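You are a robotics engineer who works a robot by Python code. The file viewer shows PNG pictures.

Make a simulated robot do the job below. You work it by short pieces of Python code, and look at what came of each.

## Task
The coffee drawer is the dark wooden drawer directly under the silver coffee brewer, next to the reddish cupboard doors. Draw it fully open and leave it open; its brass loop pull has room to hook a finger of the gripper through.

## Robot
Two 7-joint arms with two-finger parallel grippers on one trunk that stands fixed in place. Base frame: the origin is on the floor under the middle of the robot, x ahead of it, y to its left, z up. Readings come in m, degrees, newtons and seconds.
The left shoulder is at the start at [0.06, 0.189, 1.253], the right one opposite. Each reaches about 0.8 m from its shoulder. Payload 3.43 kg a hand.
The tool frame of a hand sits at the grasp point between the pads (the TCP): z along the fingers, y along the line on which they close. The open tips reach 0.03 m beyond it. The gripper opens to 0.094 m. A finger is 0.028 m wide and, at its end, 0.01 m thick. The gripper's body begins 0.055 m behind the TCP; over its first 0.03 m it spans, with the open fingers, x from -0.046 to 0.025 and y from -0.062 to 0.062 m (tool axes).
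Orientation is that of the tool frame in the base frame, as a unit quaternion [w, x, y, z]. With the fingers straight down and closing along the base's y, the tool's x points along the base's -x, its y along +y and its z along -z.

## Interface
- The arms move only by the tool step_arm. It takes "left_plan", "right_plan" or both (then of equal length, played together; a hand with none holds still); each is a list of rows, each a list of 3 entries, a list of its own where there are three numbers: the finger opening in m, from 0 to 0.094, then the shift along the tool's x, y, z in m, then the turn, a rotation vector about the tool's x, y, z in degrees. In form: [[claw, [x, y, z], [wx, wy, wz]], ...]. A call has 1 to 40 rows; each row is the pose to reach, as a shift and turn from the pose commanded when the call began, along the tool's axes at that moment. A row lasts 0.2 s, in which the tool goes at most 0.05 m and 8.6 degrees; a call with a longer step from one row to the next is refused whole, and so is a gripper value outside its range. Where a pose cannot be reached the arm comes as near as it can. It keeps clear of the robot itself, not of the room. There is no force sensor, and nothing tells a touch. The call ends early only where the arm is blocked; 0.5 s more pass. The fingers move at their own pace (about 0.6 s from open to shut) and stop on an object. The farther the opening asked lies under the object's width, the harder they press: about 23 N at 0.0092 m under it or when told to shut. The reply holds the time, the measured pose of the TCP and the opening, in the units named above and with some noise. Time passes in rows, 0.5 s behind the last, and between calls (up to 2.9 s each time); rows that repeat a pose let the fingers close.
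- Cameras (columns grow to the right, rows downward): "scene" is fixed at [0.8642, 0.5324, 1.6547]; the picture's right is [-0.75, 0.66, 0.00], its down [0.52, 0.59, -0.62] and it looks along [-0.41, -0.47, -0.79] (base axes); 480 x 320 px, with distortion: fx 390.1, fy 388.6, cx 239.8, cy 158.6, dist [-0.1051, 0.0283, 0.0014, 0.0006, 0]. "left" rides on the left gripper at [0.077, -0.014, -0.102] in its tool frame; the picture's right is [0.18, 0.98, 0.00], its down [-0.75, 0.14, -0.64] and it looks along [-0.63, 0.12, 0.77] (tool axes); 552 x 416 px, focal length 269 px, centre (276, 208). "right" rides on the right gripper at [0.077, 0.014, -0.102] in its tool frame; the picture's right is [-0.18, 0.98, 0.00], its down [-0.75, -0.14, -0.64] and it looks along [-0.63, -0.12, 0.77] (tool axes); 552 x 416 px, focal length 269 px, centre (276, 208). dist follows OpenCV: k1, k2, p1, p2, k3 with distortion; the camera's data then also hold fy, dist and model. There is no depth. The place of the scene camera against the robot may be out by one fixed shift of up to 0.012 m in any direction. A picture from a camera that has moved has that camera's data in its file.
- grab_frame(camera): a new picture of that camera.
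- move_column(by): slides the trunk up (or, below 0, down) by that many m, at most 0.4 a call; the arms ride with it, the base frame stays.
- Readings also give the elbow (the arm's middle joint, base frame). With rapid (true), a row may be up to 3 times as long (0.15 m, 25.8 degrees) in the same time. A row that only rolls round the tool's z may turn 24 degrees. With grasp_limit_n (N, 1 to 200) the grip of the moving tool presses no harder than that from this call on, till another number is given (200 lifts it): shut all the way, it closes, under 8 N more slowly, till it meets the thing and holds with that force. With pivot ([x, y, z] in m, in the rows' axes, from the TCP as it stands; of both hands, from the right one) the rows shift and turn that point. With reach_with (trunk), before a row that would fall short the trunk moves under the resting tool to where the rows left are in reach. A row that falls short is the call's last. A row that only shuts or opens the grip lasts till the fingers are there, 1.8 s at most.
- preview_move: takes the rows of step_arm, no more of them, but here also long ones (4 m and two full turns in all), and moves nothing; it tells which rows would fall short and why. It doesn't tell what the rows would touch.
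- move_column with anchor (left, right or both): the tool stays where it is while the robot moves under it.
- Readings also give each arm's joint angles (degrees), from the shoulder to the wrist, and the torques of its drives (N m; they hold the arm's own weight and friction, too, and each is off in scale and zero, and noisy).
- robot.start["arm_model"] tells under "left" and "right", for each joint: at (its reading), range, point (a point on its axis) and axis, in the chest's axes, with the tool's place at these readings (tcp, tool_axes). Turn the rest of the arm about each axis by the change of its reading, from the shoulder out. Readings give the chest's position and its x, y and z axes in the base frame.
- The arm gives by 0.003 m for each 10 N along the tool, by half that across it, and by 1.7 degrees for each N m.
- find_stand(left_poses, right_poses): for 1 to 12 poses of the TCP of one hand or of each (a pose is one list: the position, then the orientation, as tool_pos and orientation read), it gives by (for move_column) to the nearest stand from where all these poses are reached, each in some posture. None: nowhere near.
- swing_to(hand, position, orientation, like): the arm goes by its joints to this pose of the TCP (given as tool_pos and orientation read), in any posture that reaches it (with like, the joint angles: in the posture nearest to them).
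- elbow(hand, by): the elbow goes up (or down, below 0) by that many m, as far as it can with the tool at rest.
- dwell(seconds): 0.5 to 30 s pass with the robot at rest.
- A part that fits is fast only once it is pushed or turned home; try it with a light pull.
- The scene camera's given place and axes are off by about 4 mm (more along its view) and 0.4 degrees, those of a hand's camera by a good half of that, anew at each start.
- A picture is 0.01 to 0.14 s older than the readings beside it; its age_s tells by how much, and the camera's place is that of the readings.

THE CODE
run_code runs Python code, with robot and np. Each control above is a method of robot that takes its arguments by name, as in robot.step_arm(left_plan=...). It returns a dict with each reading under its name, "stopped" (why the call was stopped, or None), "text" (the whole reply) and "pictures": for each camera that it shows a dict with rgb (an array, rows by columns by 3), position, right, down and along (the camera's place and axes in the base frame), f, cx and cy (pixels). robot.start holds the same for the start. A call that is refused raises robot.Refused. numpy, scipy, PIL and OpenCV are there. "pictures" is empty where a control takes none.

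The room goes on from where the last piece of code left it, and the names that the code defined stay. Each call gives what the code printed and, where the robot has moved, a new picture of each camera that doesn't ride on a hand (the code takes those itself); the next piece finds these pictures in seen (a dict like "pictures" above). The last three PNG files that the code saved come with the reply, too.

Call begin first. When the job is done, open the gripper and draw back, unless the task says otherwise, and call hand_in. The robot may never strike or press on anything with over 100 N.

Request:
begin()

```text
The code runs in /workdir/runs/start0.
t: 0.0
left_tool_pos: [0.3983, 0.3119, 1.1377]
left_orientation: [-0.001, 0.0, 1.0, 0.0]
left_grip_width: 0.0938
left_joint angles: [19.8, 14.9, 16.2, 107.3, 0.0, 41.5, -19.8]
left_joint torques: [-0.02, -10.5, -7.94, -4.48, 0.01, -0.01, 0.02]
left_elbow: [0.2035, 0.2416, 1.5244]
right_tool_pos: [0.4137, -0.0116, 1.1289]
right_orientation: [-0.002, 0.0, 1.0, 0.0]
right_grip_width: 0.0941
right_joint angles: [-26.7, 14.6, 29.1, 90.1, 0.0, 46.1, 26.7]
right_joint torques: [0.11, -12.39, -8.14, -3.71, 0.02, 0.07, -0.04]
right_elbow: [0.2191, -0.1094, 1.4983]
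trunk travel left (down, up): [-0.825, 0.165]
chest position: [0.0012, 0.0006, 1.2519]
chest axes: [[1.0, 0.0004, -0.0014], [-0.0004, 1.0, -0.0008], [0.0014, 0.0008, 1.0]]
at 0 s; pictures: scene
```

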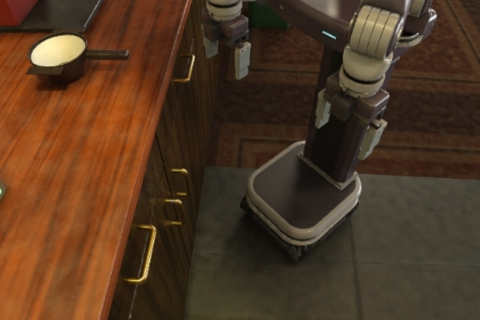

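```python
import numpy as np, cv2
from PIL import Image
print(robot.start.keys())
print(robot.start['arm_model'])
def save(p,name,s=2):
    im=Image.fromarray(p['rgb'].astype(np.uint8)); im=im.resize((im.width*s,im.height*s),Image.LANCZOS); im.save(name)
for c in ['scene','left','right']:
    r=robot.grab_frame(camera=c)
    p=r['pictures'][c]
    print(c,{k:v for k,v in p.items() if k!='rgb'})
    save(p,c+'.png')
print(r.keys())
```

```text
dict_keys(['stopped', 'text', 't', 'left_tool_pos', 'left_orientation', 'left_grip_width', 'left_joint angles', 'left_joint torques', 'left_elbow', 'right_tool_pos', 'right_orientation', 'right_grip_width', 'right_joint angles', 'right_joint torques', 'right_elbow', 'trunk travel left (down, up)', 'chest position', 'chest axes', 'pictures', 'arm_model'])
{'left': {'at': [19.83, 14.9, 16.23, 107.33, 0.01, 41.52, -19.81], 'range': [[-129.0, 129.0], [-18.0, 155.0], [-26.0, 95.0], [2.0, 147.0], [-164.0, 164.0], [-115.0, 55.0], [-172.0, 172.0]], 'point': [[0.0584, 0.1879, -0.0994], [0.0582, 0.1878, 0.0006], [0.0964, 0.2015, 0.1541], [0.2014, 0.2393, 0.2723], [0.2799, 0.2677, 0.2306], [0.3948, 0.3091, 0.0931], [0.3949, 0.3092, 0.0231]], 'axis': [[-0.0014, -0.0008, 1.0], [-0.3392, 0.9407, 0.0003], [-0.3392, 0.9407, 0.0003], [-0.3392, 0.9407, 0.0003], [-0.6249, -0.2255, 0.7474], [-0.3393, 0.9407, 0.0002], [-0.0018, -0.0009, 1.0]], 'slides': [False, False, False, False, False, False, False], 'tcp': [0.3952, 0.3093, -0.1119], 'tool_axes': [[-1.0, -0.0004, -0.0018], [-0.0004, 1.0, 0.0009], [0.0018, 0.0009, -1.0]]}, 'right': {'at': [-26.7, 14.59, 29.11, 90.13, -0.02, 46.15, 26.68], 'range': [[-129.0, 129.0], [-18.0, 155.0], [-26.0, 95.0], [2.0, 147.0], [-164.0, 164.0], [-115.0, 55.0], [-172.0, 172.0]], 'point': [[0.0584, -0.1898, -0.0997], [0.0582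, -0.1899, 0.0003], [0.0937, -0.172, 0.154], [0.214, -0.1115, 0.2451], [0.2913, -0.0727, 0.2103], [0.41, -0.013, 0.0831], [0.4101, -0.0129, 0.0131]], 'axis': [[0.0014, 0.0008, -1.0], [-0.4493, 0.8934, 0.0001], [-0.4493, 0.8934, 0.0001], [-0.4493, 0.8934, 0.0001], [0.6455, 0.3247, -0.6913], [-0.4495, 0.8933, -0.0001], [0.0019, 0.0008, -1.0]], 'slides': [False, False, False, False, False, False, False], 'tcp': [0.4104, -0.0128, -0.1219], 'tool_axes': [[-1.0, -0.0004, -0.0019], [-0.0004, 1.0, 0.0008], [0.0019, 0.0008, -1.0]]}}
scene {'position': array([0.8642, 0.5324, 1.6547]), 'right': array([-0.7518,  0.6594,  0.    ]), 'down': array([ 0.5176,  0.5901, -0.6195]), 'along': array([-0.4085, -0.4658, -0.785 ]), 'f': 390.1, 'cx': 239.8, 'cy': 158.6, 'fy': 388.6, 'dist': array([-0.1051,  0.0283,  0.0014,  0.0006,  0.    ]), 'model': 'radial', 'age_s': 0.123}
left {'position': array([0.3227, 0.2967, 1.2412]), 'right': array([-1.851e-01,  9.828e-01,  3.000e-04]), 'down': array([0.7547, 0.142 , 0.6404]), 'along': array([ 0.6294,  0.1187, -0.768 ]), 'f': 269.1, 'cx': 276.0, 'cy': 208.0, 'age_s': 0.129}
right {'position': array([0.3368, 0.0032, 1.2313]), 'right': array([ 0.1817,  0.9834, -0.0014]), 'down': array([ 0.7539, -0.1385,  0.6422]), 'along': array([ 0.6313, -0.1177, -0.7665]), 'f': 269.1, 'cx': 276.0, 'cy': 208.0, 'age_s': 0.115}
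dict_keys(['stopped', 'text', 'taken', 'pictures'])
at 0 s; pictures: scene.png, left.png, right.png
```

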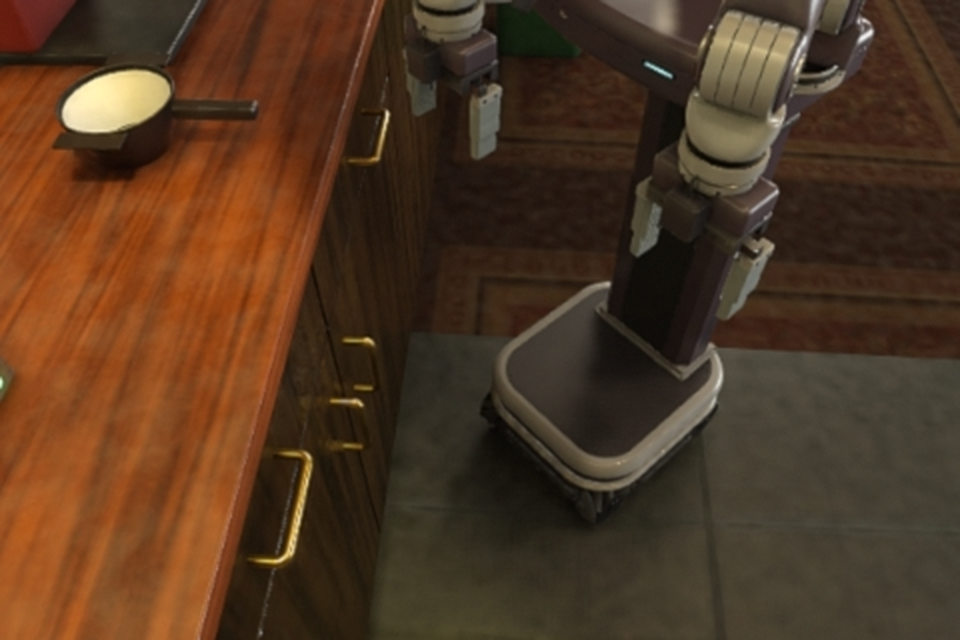

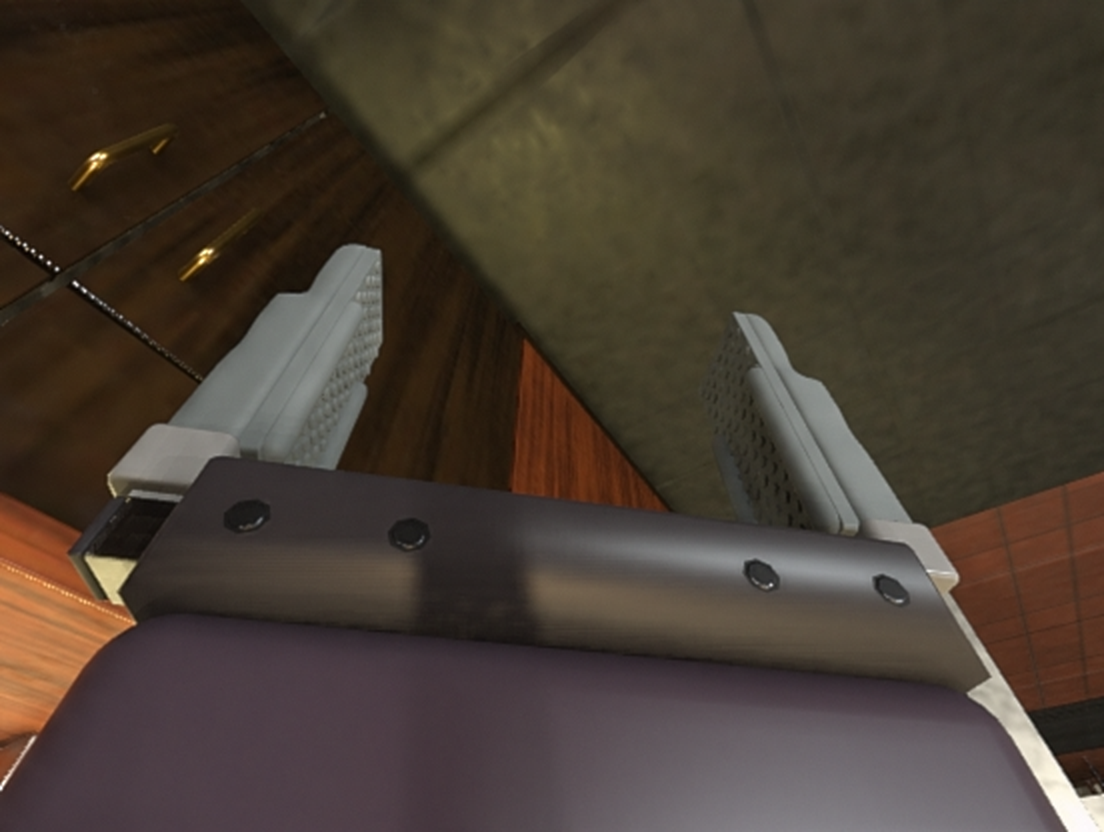

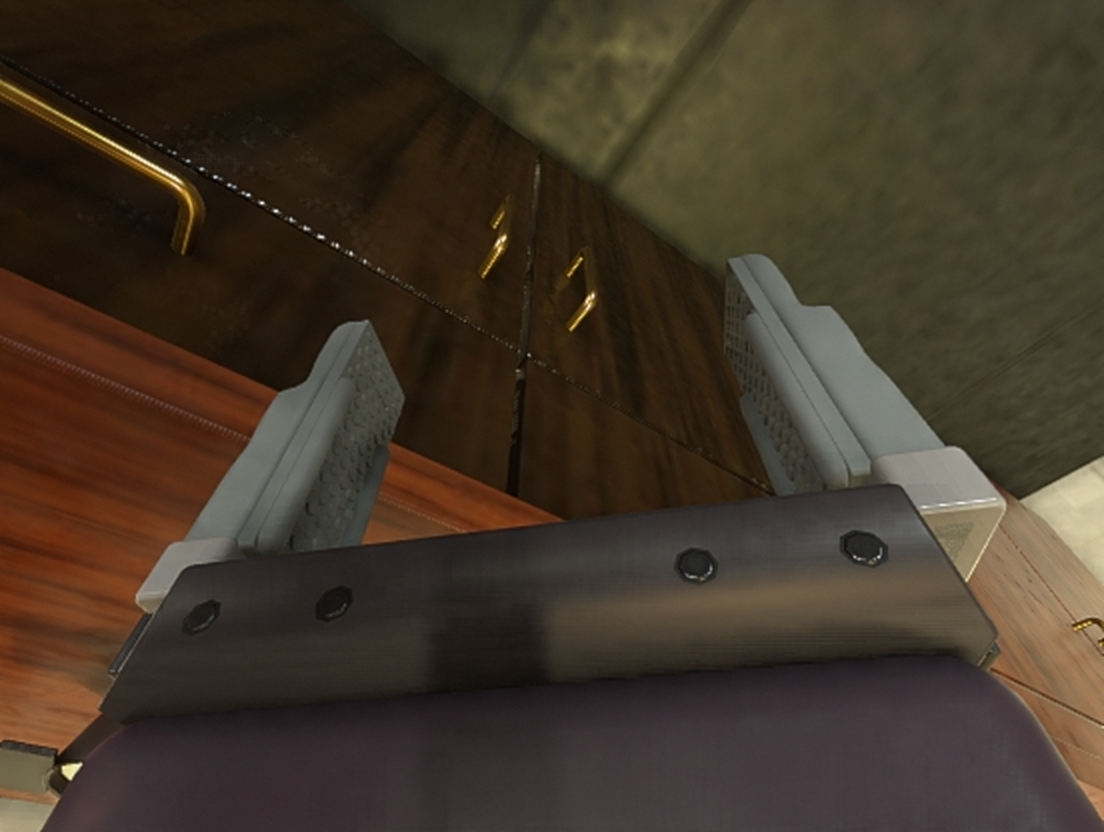

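```python
from scipy.spatial.transform import Rotation as Rot
P0={c:robot.grab_frame(camera=c)['pictures'][c] for c in ['scene','left','right']}
def ray(p,u,v):
    if 'dist' in p:
        K=np.array([[p['f'],0,p['cx']],[0,p['fy'],p['cy']],[0,0,1]])
        x,y=cv2.undistortPoints(np.array([[[u,v]]],float),K,np.array(p['dist']))[0,0]
    else:
        x=(u-p['cx'])/p['f']; y=(v-p['cy'])/p['f']
    d=x*p['right']+y*p['down']+p['along']
    return np.array(p['position']),d/np.linalg.norm(d)
def onz(p,u,v,z):
    o,d=ray(p,u,v); return o+d*(z-o[2])/d[2]
def tri(*obs):
    A=np.zeros((3,3));b=np.zeros(3);R=[]
    for p,u,v in obs:
        o,d=ray(p,u,v);M=np.eye(3)-np.outer(d,d);A+=M;b+=M@o;R.append((o,M))
    x=np.linalg.solve(A,b)
    return x,[round(float(np.linalg.norm(M@(x-o))),4) for o,M in R]
def proj(p,X):
    d=np.array(X)-p['position']; x=d@p['right']/(d@p['along']); y=d@p['down']/(d@p['along'])
    if 'dist' in p:
        k1,k2,p1,p2,k3=p['dist'];r2=x*x+y*y;f=1+k1*r2+k2*r2*r2
        x,y=x*f+2*p1*x*y+p2*(r2+2*x*x),y*f+p1*(r2+2*y*y)+2*p2*x*y
        return np.array([p['cx']+p['f']*x,p['cy']+p['fy']*y])
    return np.array([p['cx']+p['f']*x,p['cy']+p['f']*y])
np.set_printoptions(precision=4,suppress=True)
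s=P0['scene']
for z in [0.85,0.9,0.95]:
    print(z,[onz(s,u/2,v/2,z) for u,v in [(383,0),(310,270),(215,638)]])
print('floor',[onz(s,u/2,v/2,0) for u,v in [(410,335),(372,630),(435,200)]])
print(tri((s,345/2,341/2),(P0['right'],483/2,276/2)))
print(tri((s,332/2,402/2),(P0['right'],571/2,328/2),(P0['left'],183/2,279/2)))
print(tri((s,332/2,402/2),(P0['right'],571/2,328/2),(P0['left'],74/2,188/2)))
print(tri((s,348/2,161/2),(P0['right'],180/2,252/2)))
```

```text
0.85 [array([ 0.0559, -0.6823,  0.85  ]), array([ 0.5672, -0.1635,  0.85  ]), array([0.9208, 0.1902, 0.85  ])]
0.9 [array([ 0.1061, -0.6068,  0.9   ]), array([ 0.5856, -0.1202,  0.9   ]), array([0.9173, 0.2114, 0.9   ])]
0.95 [array([ 0.1563, -0.5314,  0.95  ]), array([ 0.6041, -0.077 ,  0.95  ]), array([0.9138, 0.2327, 0.95  ])]
floor [array([ 0.182 , -0.5259, -0.    ]), array([0.7194, 0.0277, 0.    ]), array([-0.1979, -0.8869,  0.    ])]
(array([ 0.5607, -0.1114,  0.7286]), [0.0032, 0.0032])
(array([ 0.6362, -0.034 ,  0.7265]), [0.0058, 0.0026, 0.0033])
(array([ 0.6028, -0.056 ,  0.737 ]), [0.0384, 0.034, 0.0652])
(array([ 0.4297, -0.2512,  0.911 ]), [0.0022, 0.0022])
at 0 s; pictures: none, as the robot has not moved
```

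```python
def q2R(q): return Rot.from_quat([q[1],q[2],q[3],q[0]]).as_matrix()
def R2q(R):
    q=Rot.from_matrix(R).as_quat(); return [float(q[3]),float(q[0]),float(q[1]),float(q[2])]
last=robot.start
CMD={h:[np.array(last[h+'_tool_pos']),q2R(last[h+'_orientation'])] for h in ['left','right']}
GR={'left':0.094,'right':0.094}
def rows_to(h,pos,R,g=None,step=0.03,astep=6,hold=0,nmin=1):
    p0,R0=CMD[h]; g=GR[h] if g is None else g
    dp=R0.T@(np.array(pos)-p0); rv=Rot.from_matrix(R0.T@R).as_rotvec(degrees=True)
    n=int(max(nmin,np.ceil(np.linalg.norm(dp)/step),np.ceil(np.linalg.norm(rv)/astep)))
    rows=[[float(g),(dp*i/n).tolist(),(rv*i/n).tolist()] for i in range(1,n+1)]
    return rows+[rows[-1]]*hold
def show(r,h):
    print('t',r['t'],'stopped',r['stopped'],'pos',r[h+'_tool_pos'],'q',r[h+'_orientation'],'g',r[h+'_grip_width'])
    print('  j',r[h+'_joint angles'],'tq',r[h+'_joint torques'],'elbow',r[h+'_elbow'],'chest',r['chest position'])
def go(h,pos,R=None,g=None,kw={},**k):
    global last
    if R is None: R=CMD[h][1]
    rows=rows_to(h,pos,R,g,**k)
    r=robot.step_arm(**{h+'_plan':rows},**kw); last=r
    if g is not None: GR[h]=g
    if r['stopped']:
        CMD[h]=[np.array(r[h+'_tool_pos']),q2R(r[h+'_orientation'])]; print(r['text'])
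    else: CMD[h]=[np.array(pos,float),R.copy()]
    show(r,h); return r
def prev(h,pos,R,**k):
    r=robot.preview_move(**{h+'_plan':rows_to(h,pos,R,**k)}); print(r['text']); return r
Rdown=np.array([[-1,0,0],[0,1,0],[0,0,-1.]])
def Ry(yaw,pitch,roll=0):
    return Rot.from_euler('z',yaw,degrees=True).as_matrix()@Rot.from_euler('y',-pitch,degrees=True).as_matrix()@Rdown@Rot.from_euler('z',roll,degrees=True).as_matrix()
print(Ry(-45,55))
prev('left',[0.45,0.30,1.25],Ry(-45,55))
```

```text
[[-0.4056  0.7071  0.5792]
 [ 0.4056  0.7071 -0.5792]
 [-0.8192  0.     -0.5736]]
left hand would fall short: row 11, 12 (row 11: joint 6 at its end (1 is at the shoulder); short by 0.007 m and 3.0 degrees; another posture of the arm reaches the last pose; with reach_with the robot looks for a place from which the rows are in reach)
at 0 s; pictures: scene
```

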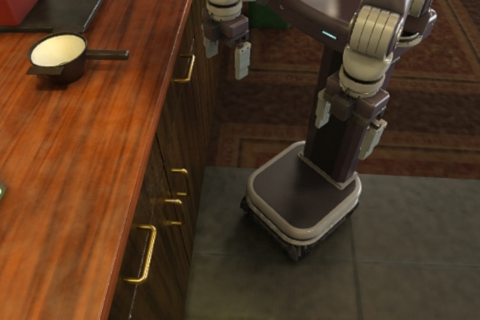

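```python
for pos,y,p in [([0.5,0.25,1.25],-45,50),([0.52,0.25,1.22],-40,55),([0.45,0.3,1.25],-45,45),([0.5,0.28,1.3],-45,55)]:
    prev('left',pos,Ry(y,p))
```

```text
every row is in reach
every row is in reach
left hand would fall short: row 11 (row 11: joint 6 at its end (1 is at the shoulder); short by 0.006 m and 3.0 degrees; another posture of the arm reaches the last pose; with reach_with the robot looks for a place from which the rows are in reach)
left hand would fall short: row 11, 12 (row 11: joint 6 at its end (1 is at the shoulder); short by 0.013 m and 5.0 degrees; another posture of the arm reaches the last pose; with reach_with the robot looks for a place from which the rows are in reach)
at 0 s; pictures: scene
```

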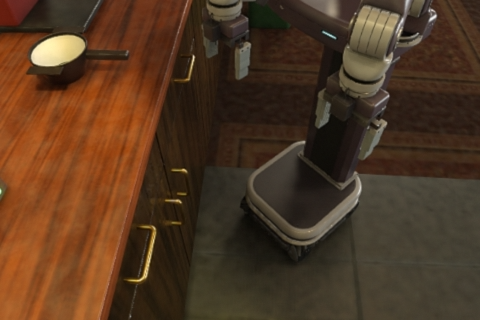

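```python
def cam(c,name=None,rot=False,s=2,gamma=1.0):
    p=robot.grab_frame(camera=c)['pictures'][c]
    a=p['rgb'].astype(np.float32)/255
    a=(a**gamma*255).astype(np.uint8)
    im=Image.fromarray(a); im=im.resize((im.width*s,im.height*s),Image.LANCZOS)
    if rot: im=im.rotate(180)
    im.save(name or c+'.png'); return p
go('left',[0.52,0.25,1.22],Ry(-40,55))
L1=cam('left',rot=True,gamma=0.75)
```

```text
t 3.5 stopped None pos [0.5194, 0.2473, 1.2228] q [0.435, 0.301, 0.834, -0.159] g 0.0938
  j [26.7, 8.0, 32.9, 94.1, 77.0, 50.6, -122.8] tq [0.12, -10.61, -9.13, -4.75, 0.6, 0.52, 0.06] elbow [0.1944, 0.2544, 1.5059] chest [0.0012, 0.0007, 1.2519]
at 4 s; pictures: scene, left.png
```

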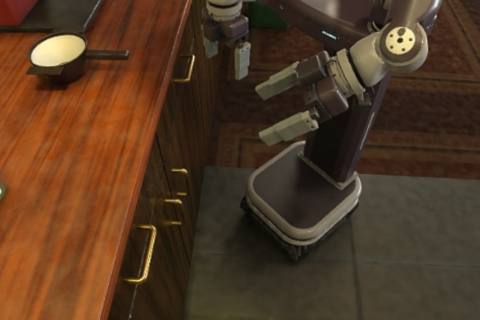

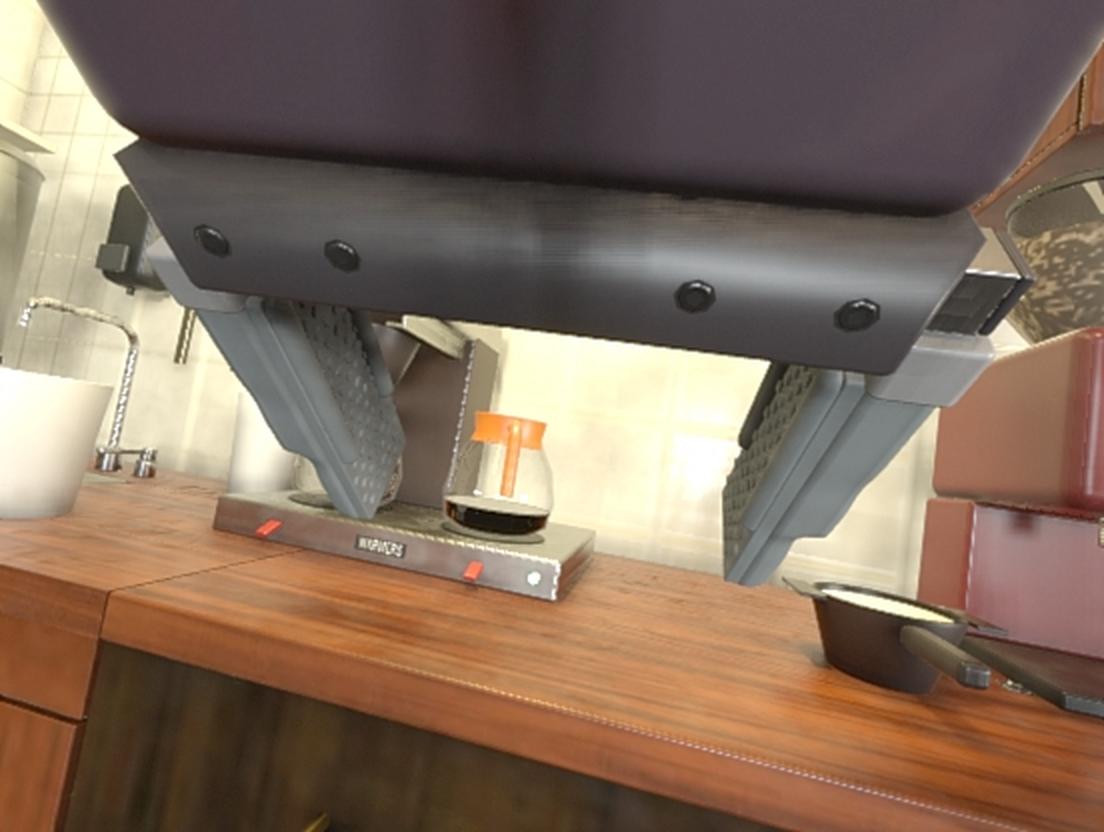

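```python
go('left',[0.55,0.30,1.22],Ry(-35,25))
L2=cam('left',rot=True,gamma=0.75)
S2=cam('scene',gamma=0.75)
```

```text
t 5.3 stopped None pos [0.5489, 0.2969, 1.2212] q [0.207, 0.295, 0.93, -0.064] g 0.0938
  j [20.8, 23.5, 14.1, 79.8, 26.6, 50.8, -70.8] tq [0.25, -13.59, -9.64, -5.41, 0.46, -0.3, -0.01] elbow [0.238, 0.2549, 1.5011] chest [0.0015, 0.0007, 1.2519]
at 5 s; pictures: scene, left.png, scene.png
```

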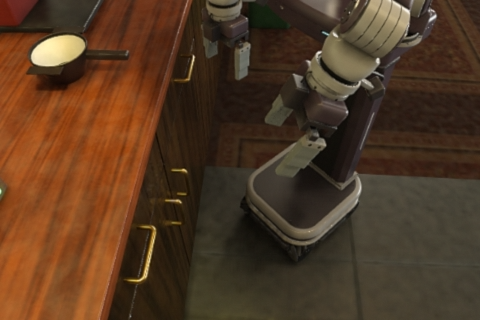

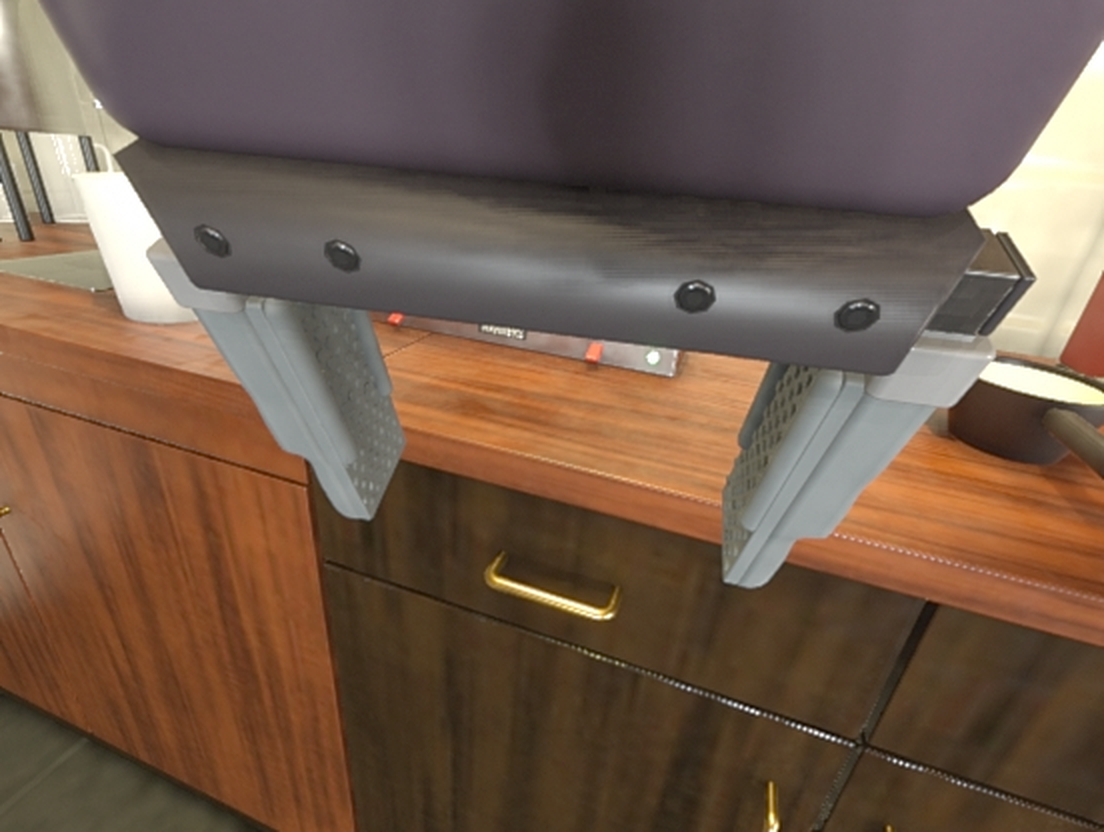

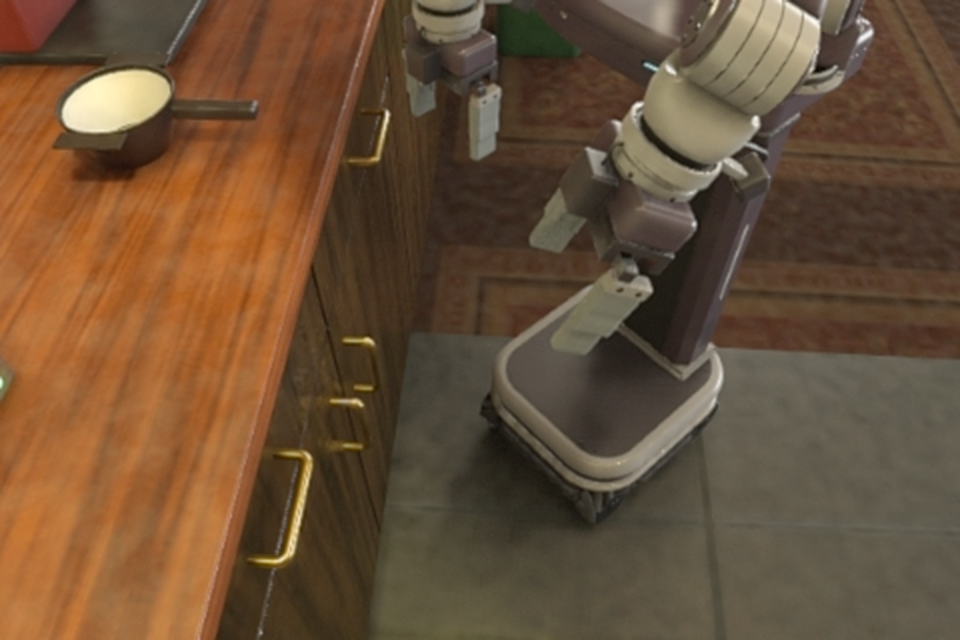

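```python
def ro(p,U,V,s=2): return (p,(552*s-1-U+0.5)/s-0.5,(416*s-1-V+0.5)/s-0.5)
def no(p,U,V,s=2): return (p,(U+0.5)/s-0.5,(V+0.5)/s-0.5)
for n,a,b in [('Lfoot',(504,553),(249,559)),('Rfoot',(617,589),(275,455)),('Lcor',(489,578),(284,559)),('Rcor',(607,615),(307,459))]:
    print(n,tri(ro(L2,*a),no(S2,*b)))
print('brewer light',tri(ro(L2,653,356),ro(L1,533,578),no(S2,2,381)))
print('brewer sw',tri(ro(L2,594,353),ro(L1,472,572)),tri(ro(L2,395,320),ro(L1,268,527)))
print('door handle',tri(ro(L2,770,784),no(S2,332,402)))
print('far corner',tri(ro(L2,862,742),no(P0['right'],523,355)))
print('top corner',tri(ro(L2,932,603),no(S2,312,268)))
```

```text
Lfoot (array([0.8507, 0.1786, 0.9177]), [0.0051, 0.0051])
Rfoot (array([0.7683, 0.0936, 0.9127]), [0.0044, 0.0044])
Lcor (array([0.8239, 0.2027, 0.9167]), [0.007, 0.007])
Rcor (array([0.7444, 0.1192, 0.9114]), [0.0042, 0.0042])
brewer light (array([ 0.9439, -0.0384,  1.0784]), [0.0014, 0.0027, 0.0039])
brewer sw (array([0.9714, 0.0292, 1.0765]), [0.0008, 0.0008]) (array([1.1285, 0.2283, 1.0844]), [0.0024, 0.0024])
door handle (array([ 0.6366, -0.0398,  0.7204]), [0.0049, 0.0049])
far corner (array([ 0.596 , -0.0722,  0.8233]), [0.0007, 0.0007])
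top corner (array([ 0.6028, -0.0693,  0.9796]), [0.0132, 0.0132])
at 5 s; pictures: none, as the robot has not moved
```

```python
ang=np.radians(45.5)
T=np.array([np.cos(ang),np.sin(ang),0]); N=np.array([-np.sin(ang),np.cos(ang),0]); Z=np.array([0,0,1.])
def Rh(tilt,skew,twist=0):
    # tilt: fingers lean toward the drawer; skew: toward +T
    R0=np.column_stack([-T,N,-Z])
    return Rot.from_rotvec(-T*tilt,degrees=True).as_matrix()@R0@Rot.from_euler('y',-skew,degrees=True).as_matrix()@Rot.from_euler('z',twist,degrees=True).as_matrix()
print(Rh(35,30))
bar=np.array([0.785,0.16,0.914])
sh=np.array([0.0594,0.1885])
for tilt in [10,20,30,40]:
  for skew in [20,30,40]:
    R=Rh(tilt,skew)
    c=bar-0.015*T
    p=c+0.042*R[:,1]-0.010*R[:,2]
    w=p-0.205*R[:,2]
    fs=robot.find_stand(left_poses=[(p+N*d).tolist()+R2q(R) for d in [0,0.15,0.3,0.45]])
    print(tilt,skew,p,w,round(np.linalg.norm(w[:2]-sh),3),fs['text'][:150])
```

```text
[[-0.4025 -0.5843  0.7047]
 [-0.8187  0.5742  0.0085]
 [-0.4096 -0.5736 -0.7094]]
10 20 [0.7414 0.177  0.916 ] [0.6684 0.1504 1.1057] 0.61 by: None
10 30 [0.7404 0.1758 0.9152] [0.6466 0.1243 1.0901] 0.591 by: None
10 40 [0.7395 0.1746 0.9143] [0.6277 0.0998 1.0689] 0.575 by: None
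20 20 [0.7416 0.1768 0.9085] [0.6455 0.1729 1.0895] 0.586 by: None
20 30 [0.7407 0.1755 0.9078] [0.6256 0.1449 1.0746] 0.568 by: None
20 40 [0.74   0.1742 0.9068] [0.6093 0.1179 1.0544] 0.554 by: -0.1
30 20 [0.7428 0.1756 0.9011] [0.625  0.1932 1.068 ] 0.566 by: None
30 30 [0.742  0.1743 0.9005] [0.6068 0.1634 1.0542] 0.548 by: -0.1
30 40 [0.7413 0.1729 0.8996] [0.5929 0.1339 1.0356] 0.536 by: -0.2
40 20 [0.7448 0.1736 0.8942] [0.6074 0.2104 1.0418] 0.548 by: -0.2
40 30 [0.7441 0.1722 0.8936] [0.5908 0.1791 1.0296] 0.532 by: -0.2
40 40 [0.7435 0.1707 0.8929] [0.5792 0.1475 1.0132] 0.521 by: -0.2
at 5 s; pictures: scene
```

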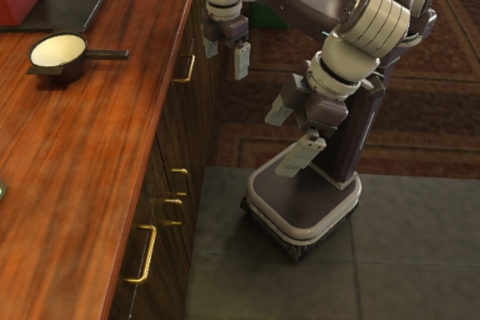

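```python
def column(by,anchor=None):
    global last
    r=robot.move_column(by=by,**({'anchor':anchor} if anchor else {})); last=r
    for h in ['left','right']:
        if anchor not in (h,'both'): CMD[h][0]=CMD[h][0]+np.array([0,0,by])
        show(r,h)
    return r
prev('right',[0.33,-0.10,1.27],Rdown)
prev('left',[0.56,0.28,1.20],Rh(30,30))
```

```text
right hand would fall short: row 6, 7 (row 6: joint 6 at its end (1 is at the shoulder); short by 0.016 m and 0.0 degrees; the last pose is in reach with the trunk moved by 0.05 m; with reach_with the robot looks for a place from which the rows are in reach)
every row is in reach
at 5 s; pictures: scene
```

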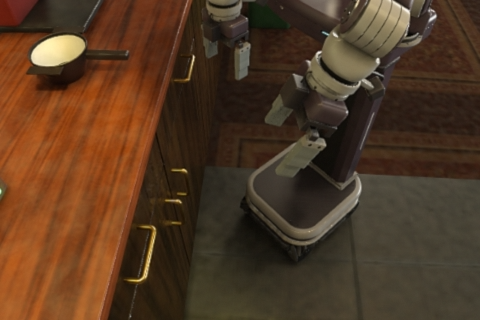

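```python
go('right',[0.33,-0.10,1.22],Rdown)
go('left',[0.56,0.28,1.20],Rh(30,30))
L3=cam('left',rot=True,gamma=0.75)
column(-0.12)
L4=cam('left','left2.png',rot=True,gamma=0.75)
```

```text
t 8.8 stopped None pos [0.3274, -0.0992, 1.2225] q [0.002, -0.001, 1.0, 0.001] g 0.0941
  j [-18.5, -9.6, 22.9, 114.5, 0.1, 52.0, 18.4] tq [0.3, -6.41, -6.47, -4.11, 0.06, 0.08, -0.08] elbow [0.1015, -0.174, 1.5665] chest [0.0015, -0.0008, 1.2626]
t 12.9 stopped None pos [0.5588, 0.279, 1.202] q [0.327, -0.42, 0.836, -0.134] g 0.0938
  j [12.2, 12.9, 22.9, 99.7, 58.0, 6.0, -14.8] tq [0.68, -11.16, -9.59, -4.78, -0.01, -0.35, 0.13] elbow [0.2134, 0.222, 1.5254] chest [0.0014, -0.001, 1.2626]
t 14.9 stopped None pos [0.5587, 0.2774, 1.0818] q [0.327, -0.421, 0.835, -0.133] g 0.0938
  j [12.2, 12.3, 24.4, 98.9, 58.7, 6.0, -15.4] tq [-0.19, -11.32, -9.13, -5.89, 0.18, -0.44, -0.03] elbow [0.2116, 0.2221, 1.4073] chest [0.0002, 0.0008, 1.1446]
t 14.9 stopped None pos [0.3265, -0.0998, 1.1031] q [0.002, 0.0, 1.0, 0.001] g 0.0941
  j [-18.5, -10.0, 24.2, 113.8, 0.1, 51.9, 18.3] tq [0.07, -6.2, -6.33, -3.94, 0.02, -0.04, -0.06] elbow [0.105, -0.1733, 1.4441] chest [0.0002, 0.0008, 1.1446]
at 15 s; pictures: scene, left.png, left2.png
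```

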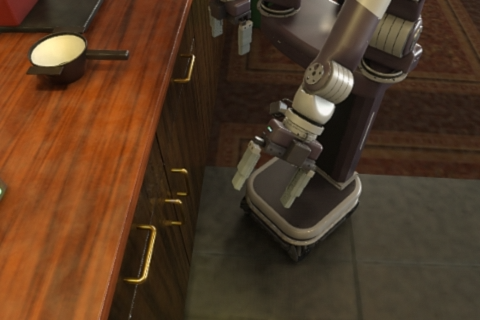

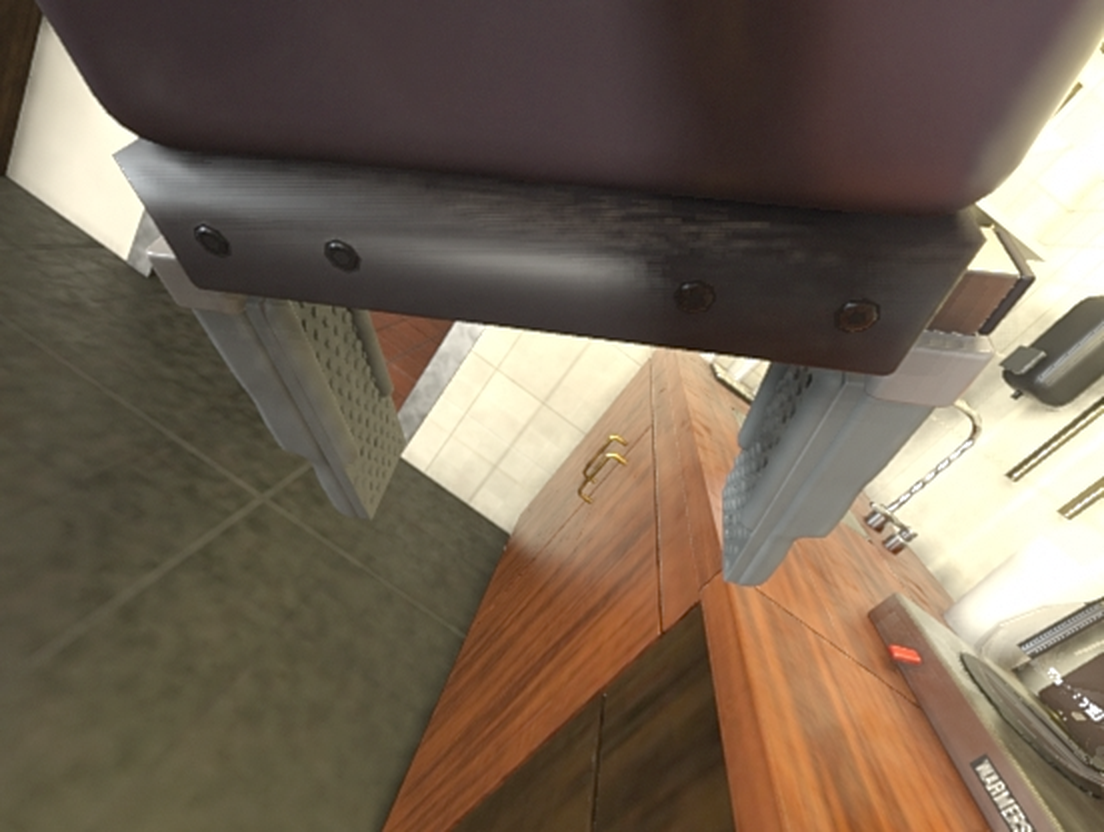

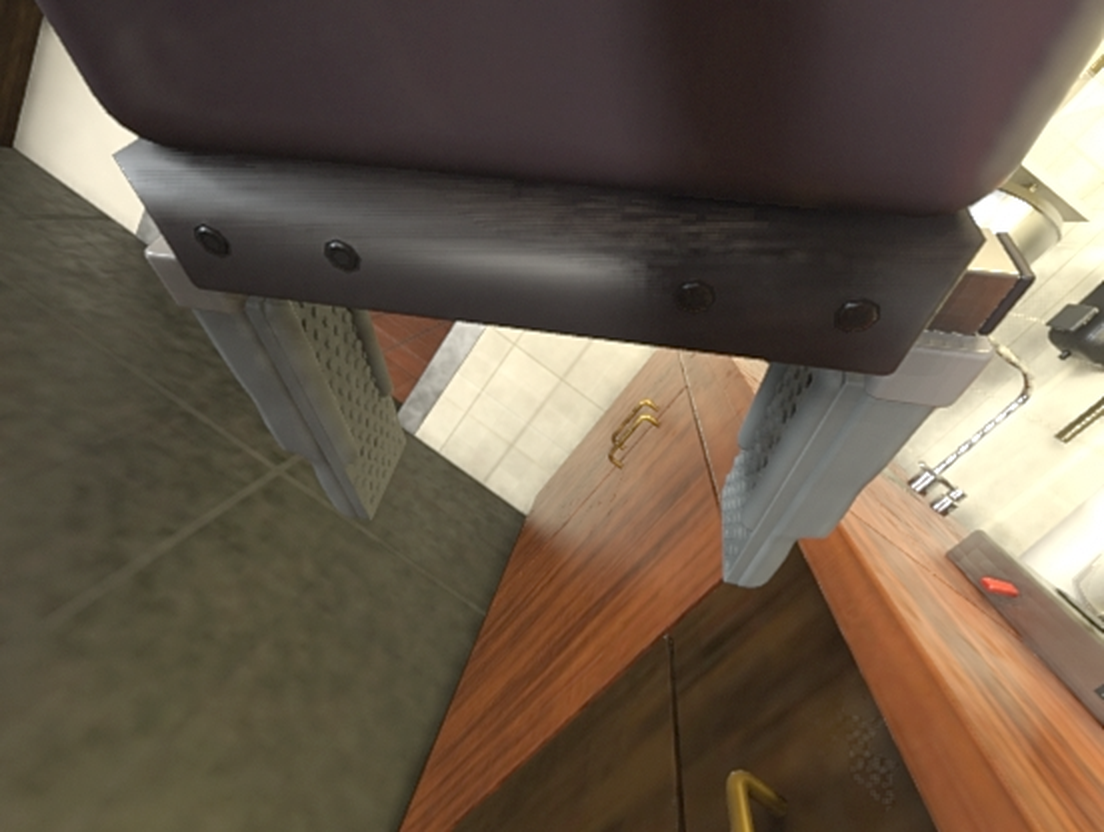

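```python
go('left',[0.62,0.22,0.98],Rh(30,25))
L5=cam('left','l5.png',rot=True,gamma=0.75)
go('left',[0.66,0.21,0.90],Rh(45,20))
L6=cam('left','l6.png',rot=True,gamma=0.75)
go('left',[0.65,0.17,1.02],Rh(30,15))
L7=cam('left','l7.png',rot=True,gamma=0.75)
```

```text
t 16.4 stopped None pos [0.62, 0.2185, 0.9832] q [0.292, -0.417, 0.848, -0.15] g 0.0938
  j [4.2, 28.2, 32.8, 79.1, 64.3, 3.6, -15.0] tq [-0.51, -14.19, -10.98, -4.56, 0.11, -0.21, 0.0] elbow [0.291, 0.2072, 1.3321] chest [0.0024, -0.001, 1.1439]
t 17.5 stopped None pos [0.6567, 0.2078, 0.9012] q [0.294, -0.414, 0.813, -0.284] g 0.0938
  j [8.0, 34.1, 71.3, 27.8, 86.2, 18.3, -32.3] tq [-0.13, -14.63, -9.83, -5.33, 0.32, 0.18, -0.01] elbow [0.2921, 0.2197, 1.2017] chest [0.0024, -0.0007, 1.144]
t 19.0 stopped None pos [0.6507, 0.1676, 1.0188] q [0.215, -0.401, 0.87, -0.188] g 0.0938
  j [1.3, 38.1, 16.4, 73.8, 26.7, 21.8, 26.0] tq [0.85, -15.69, -10.5, -5.73, 0.19, -0.49, 0.06] elbow [0.3065, 0.1918, 1.3353] chest [0.0019, -0.0012, 1.1439]
at 19 s; pictures: scene, l5.png, l6.png, l7.png
```

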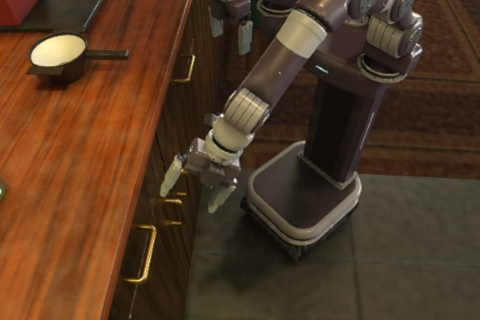

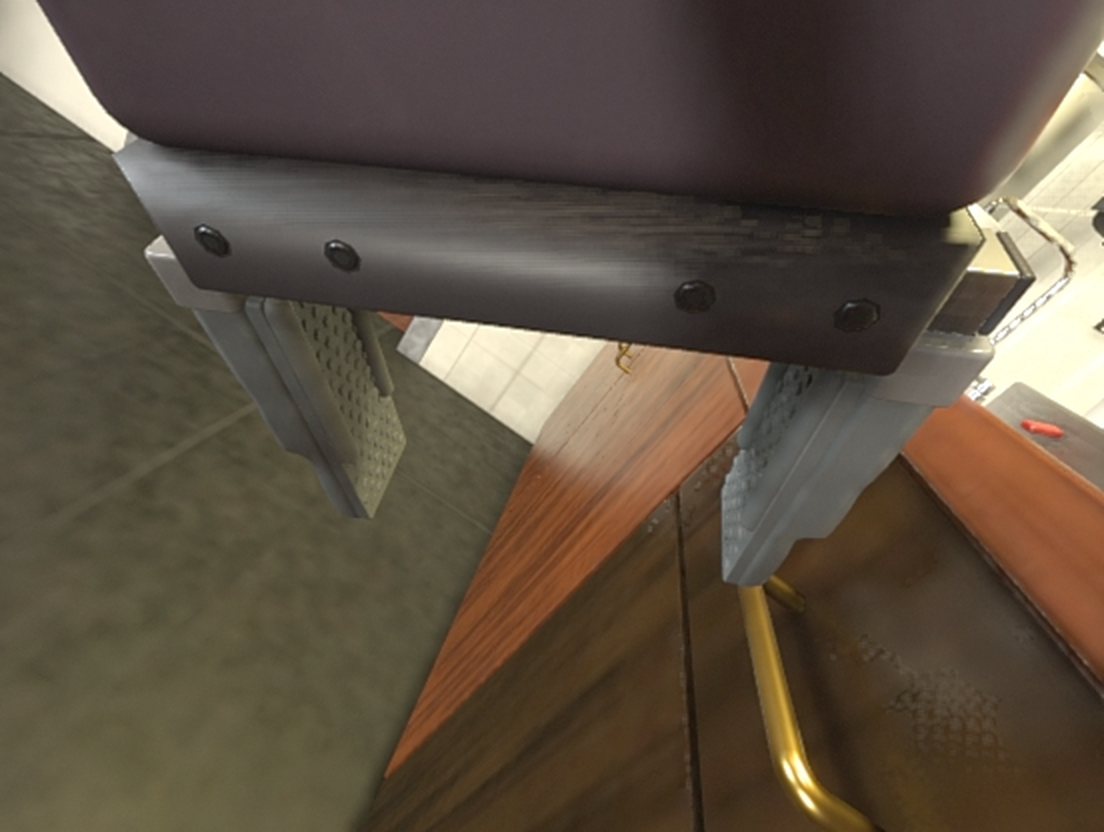

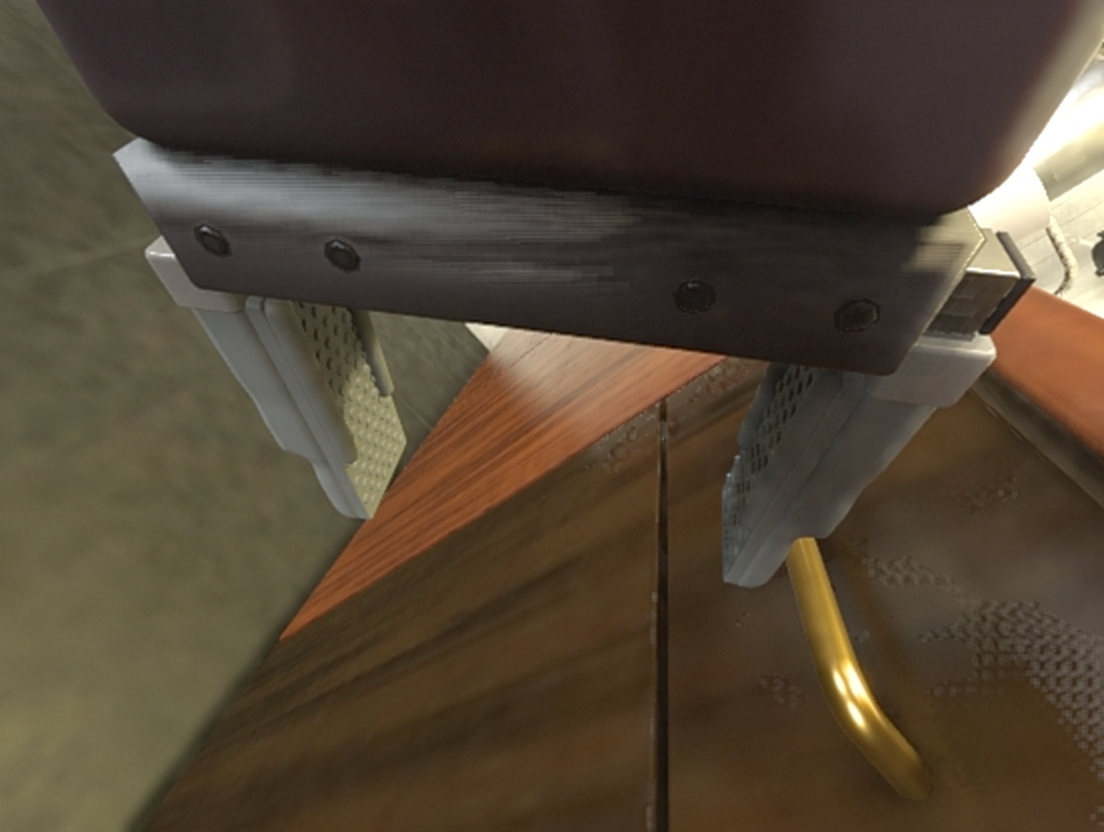

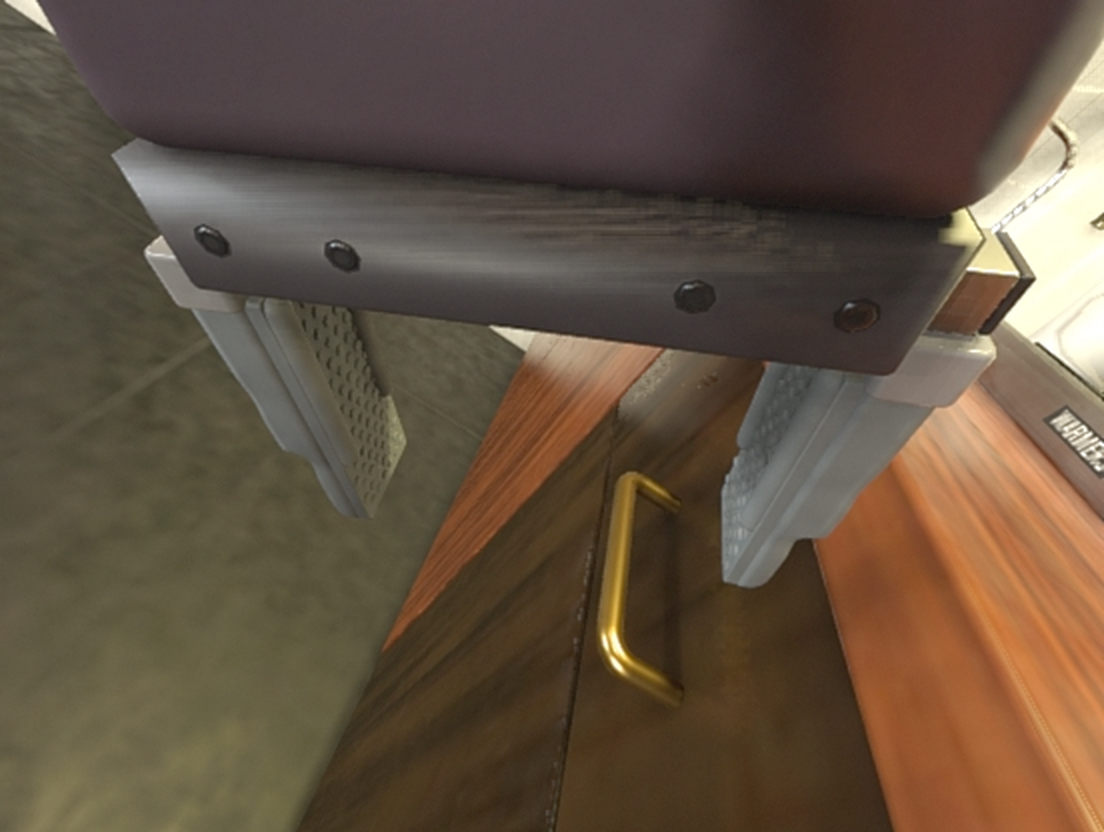

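```python
from scipy.optimize import least_squares
feet={'far':[(L7,675,506),(L5,799,603),(L4,782,806),(L2,504,553)],'near':[(L7,676,697),(L6,917,783),(L2,617,589)]}
barp=[(L7,624,500),(L7,617,560),(L7,610,625),(L6,803,550),(L6,822,620),(L6,840,680),(L5,753,600),(L5,772,690),(L5,787,750),(L4,738,800),(L4,741,828),(L2,520,591),(L2,580,608)]
gap=[(L7,611,440),(L7,585,600),(L7,554,820),(L6,663,410),(L6,662,600),(L6,662,820),(L5,679,500),(L5,688,660),(L5,699,820),(L4,669,645),(L4,679,820),(L2,330,563),(L2,600,654),(L2,855,741),(L3,604,700),(L3,595,820)]
ced=[(L7,817,545),(L7,890,825),(L5,903,455),(L5,1100,690),(L4,803,545),(L4,935,825),(L2,405,461),(L2,720,543),(L2,1100,643),(L3,702,605),(L3,735,825),(L6,990,372),(L6,1100,455)]
for k in feet: print(k,tri(*[ro(*o) for o in feet[k]]))
def lined(o,P,D):
    a,d=ray(*ro(*o)); m=np.cross(D,P-a); m/=np.linalg.norm(m); return m@d*269
def res(x):
    a,nf,zh,t0,t1,nb,ng,zg,nc,zc=x
    T=np.array([np.cos(a),np.sin(a),0]);N=np.array([-np.sin(a),np.cos(a),0]);r=[]
    for k,t in [('near',t0),('far',t1)]:
        for o in feet[k]:
            p,u,v=ro(*o); r+=list(proj(p,T*t+N*nf+Z*zh)-[u,v])
    r+=[lined(o,N*nb+Z*zh,T) for o in barp]
    r+=[lined(o,N*ng+Z*zg,T) for o in gap]
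    r+=[lined(o,N*nc+Z*zc,T) for o in ced]
    return np.array(r)
sol=least_squares(res,[ang,-0.48,0.914,0.6,0.72,-0.45,-0.48,0.82,-0.46,0.98],loss='soft_l1')
print(np.degrees(sol.x[0]),sol.x[1:]); print(np.round(res(sol.x),1))
```

```text
far (array([0.8478, 0.1846, 0.9161]), [0.0007, 0.0007, 0.0016, 0.0015])
near (array([0.7631, 0.1003, 0.9164]), [0.0006, 0.0015, 0.0011])
45.003867160903525 [-0.4677  0.9172  0.6088  0.7285 -0.4294 -0.467   0.8277 -0.4508  1.0099]
[-0.6 -1.3  0.6  0.7 -1.4 -0.3 -0.4 -0.1  0.5  0.4 -1.4  0.1 -0.3 -0.9
 -0.6 -0.3 -0.4 -1.1  0.1  0.4 -0.2  0.4 -0.1  1.2  1.8  0.7 -0.2  0.
  0.7 -0.6 -0.2  0.  -0.2 -0.9 -0.  -0.1  1.8  2.2  0.3  0.1  0.2 -0.4
 -0.9 -1.2  0.9 -0.7  1.3 -0.4  1.3  0.3 -0.4 -0.5 -0.4 -0.3  0.2 -0.6]
at 19 s; pictures: none, as the robot has not moved
```

```python
ang=np.radians(45.0)
T=np.array([np.cos(ang),np.sin(ang),0]); N=np.array([-np.sin(ang),np.cos(ang),0])
NF,NB,ZB=-0.4675,-0.4294,0.9172
def W(t,n,z): return T*t+N*n+Z*z
def tn(p): return np.array([np.dot(p,T),np.dot(p,N),p[2]])
pt=np.array(last['left_tool_pos']);Rt=q2R(last['left_orientation'])
def totool(U,V,x=0.014,p=L7):
    o,d=ray(*ro(p,U,V)); o=Rt.T@(o-pt); d=Rt.T@d; return o+d*(x-o[0])/d[0]
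for n,uv in [('tip in',(724,581)),('tip out',(762,586)),('step in',(797,540)),('step out',(828,536)),('mid',(868,478)),('base',(935,408)),('carrier',(995,352)),('o tip in',(370,518)),('o tip out',(340,514)),('o step',(310,460)),('o step2',(284,449))]:
    print(n,totool(*uv))
def hookpose(tilt,skew,t=0.65,depth=0.005,gapn=0.0,g=0.094):
    # bar axis crosses the finger's mid-plane at tool z=depth, 5 mm + gapn inside of the pad
    R=Rh(tilt,skew); c=W(t,NB,ZB)
    return c-R@np.array([0,-(g/2-0.005-gapn),depth]),R
for tilt in [15,20,25,30]:
  for skew in [25,30,35,40]:
    p,R=hookpose(tilt,skew,gapn=0.004)
    w=p-0.205*R[:,2]
    tip=min(tn(p+R@[x,-0.057,0.03])[1] for x in (-.014,.014))-NF
    body=[tn(p+R@[x,-0.07,z]) for x in (-.046,.025) for z in (-0.055,-0.085,-0.12)]
    cl=min(b[1]+0.449 for b in body)
    fs=robot.find_stand(left_poses=[(p+N*d).tolist()+R2q(R) for d in [0,0.15,0.3,0.45]])
    print(tilt,skew,p,round(np.linalg.norm(w[:2]-sh),3),round(w[2],3),'tip',round(tip,4),'body',round(cl,3),fs['text'][:150])
```

```text
tip in [ 0.014  -0.0468  0.0245]
tip out [ 0.014  -0.0556  0.0236]
step in [ 0.014  -0.0556 -0.0006]
step out [ 0.014  -0.0604 -0.0041]
mid [ 0.014  -0.0591 -0.025 ]
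base [ 0.014  -0.0602 -0.0439]
carrier [ 0.014  -0.0616 -0.0553]
o tip in [0.014  0.0452 0.0237]
o tip out [0.014  0.0539 0.0244]
o step [ 0.014   0.0533 -0.0008]
o step2 [ 0.014   0.0586 -0.0038]
15 25 [0.735  0.1813 0.9117] 0.581 1.091 tip 0.0124 body 0.0 by: None
15 30 [0.7347 0.181  0.9115] 0.572 1.083 tip 0.0123 body -0.001 by: None
15 35 [0.7345 0.1807 0.9113] 0.564 1.074 tip 0.0124 body -0.002 by: -0.1
15 40 [0.7343 0.1804 0.9111] 0.558 1.063 tip 0.0125 body -0.004 by: 0.0
20 25 [0.7354 0.1808 0.9085] 0.57 1.083 tip 0.0105 body 0.005 by: None
20 30 [0.7352 0.1805 0.9083] 0.562 1.075 tip 0.0104 body 0.003 by: 0.0
20 35 [0.735  0.1802 0.9081] 0.554 1.066 tip 0.0105 body 0.001 by: 0.0
20 40 [0.7348 0.1799 0.9078] 0.548 1.055 tip 0.0106 body -0.0 by: 0.0
25 25 [0.7361 0.1802 0.9052] 0.56 1.074 tip 0.0088 body 0.009 by: 0.0
25 30 [0.7358 0.1799 0.9051] 0.552 1.066 tip 0.0088 body 0.007 by: 0.0
25 35 [0.7356 0.1795 0.9049] 0.545 1.057 tip 0.0088 body 0.005 by: 0.0
25 40 [0.7355 0.1792 0.9046] 0.539 1.047 tip 0.009 body 0.003 by: 0.0
30 25 [0.7369 0.1794 0.9021] 0.551 1.063 tip 0.0074 body 0.014 by: 0.0
30 30 [0.7367 0.179  0.902 ] 0.542 1.056 tip 0.0073 body 0.012 by: 0.0
30 35 [0.7365 0.1787 0.9017] 0.536 1.047 tip 0.0074 body 0.009 by: 0.0
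30 40 [0.7364 0.1783 0.9015] 0.53 1.038 tip 0.0076 body 0.007 by: -0.1
at 19 s; pictures: scene
```

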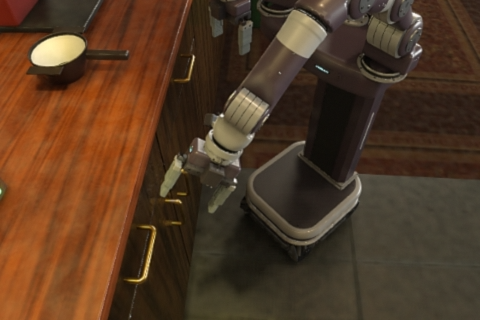

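```python
ph,RH=hookpose(27,28,t=0.652,depth=0.004,gapn=0.005)
print(ph,RH)
pre=ph-0.07*RH[:,2]
p0,R0=CMD['left']
def relrows(h,poses,g=None):
    p0,R0=CMD[h]; g=GR[h] if g is None else g
    return [[float(g),(R0.T@(np.array(p)-p0)).tolist(),Rot.from_matrix(R0.T@R).as_rotvec(degrees=True).tolist()] for p,R in poses]
print(robot.preview_move(left_plan=relrows('left',[(pre,RH),(ph,RH)]+[(ph+N*d,RH) for d in np.arange(0.05,0.56,0.05)]))['text'])
go('left',pre,RH,step=0.015,astep=4)
L8=cam('left','l8.png',rot=True,gamma=0.75)
S8=cam('scene',gamma=0.75)
```

```text
[0.7389 0.1805 0.9035] [[-0.4736 -0.63    0.6154]
 [-0.775   0.63    0.0485]
 [-0.4183 -0.454  -0.7867]]
every row is in reach
t 20.6 stopped None pos [0.6971, 0.175, 0.9609] q [0.306, -0.41, 0.85, -0.123] g 0.0938
  j [-2.7, 50.7, 15.9, 64.8, -22.7, 11.0, 75.2] tq [0.56, -17.79, -10.76, -5.57, -0.07, -0.81, 0.08] elbow [0.3426, 0.1771, 1.2748] chest [0.0025, -0.0012, 1.1439]
at 21 s; pictures: scene, l8.png, scene.png
```

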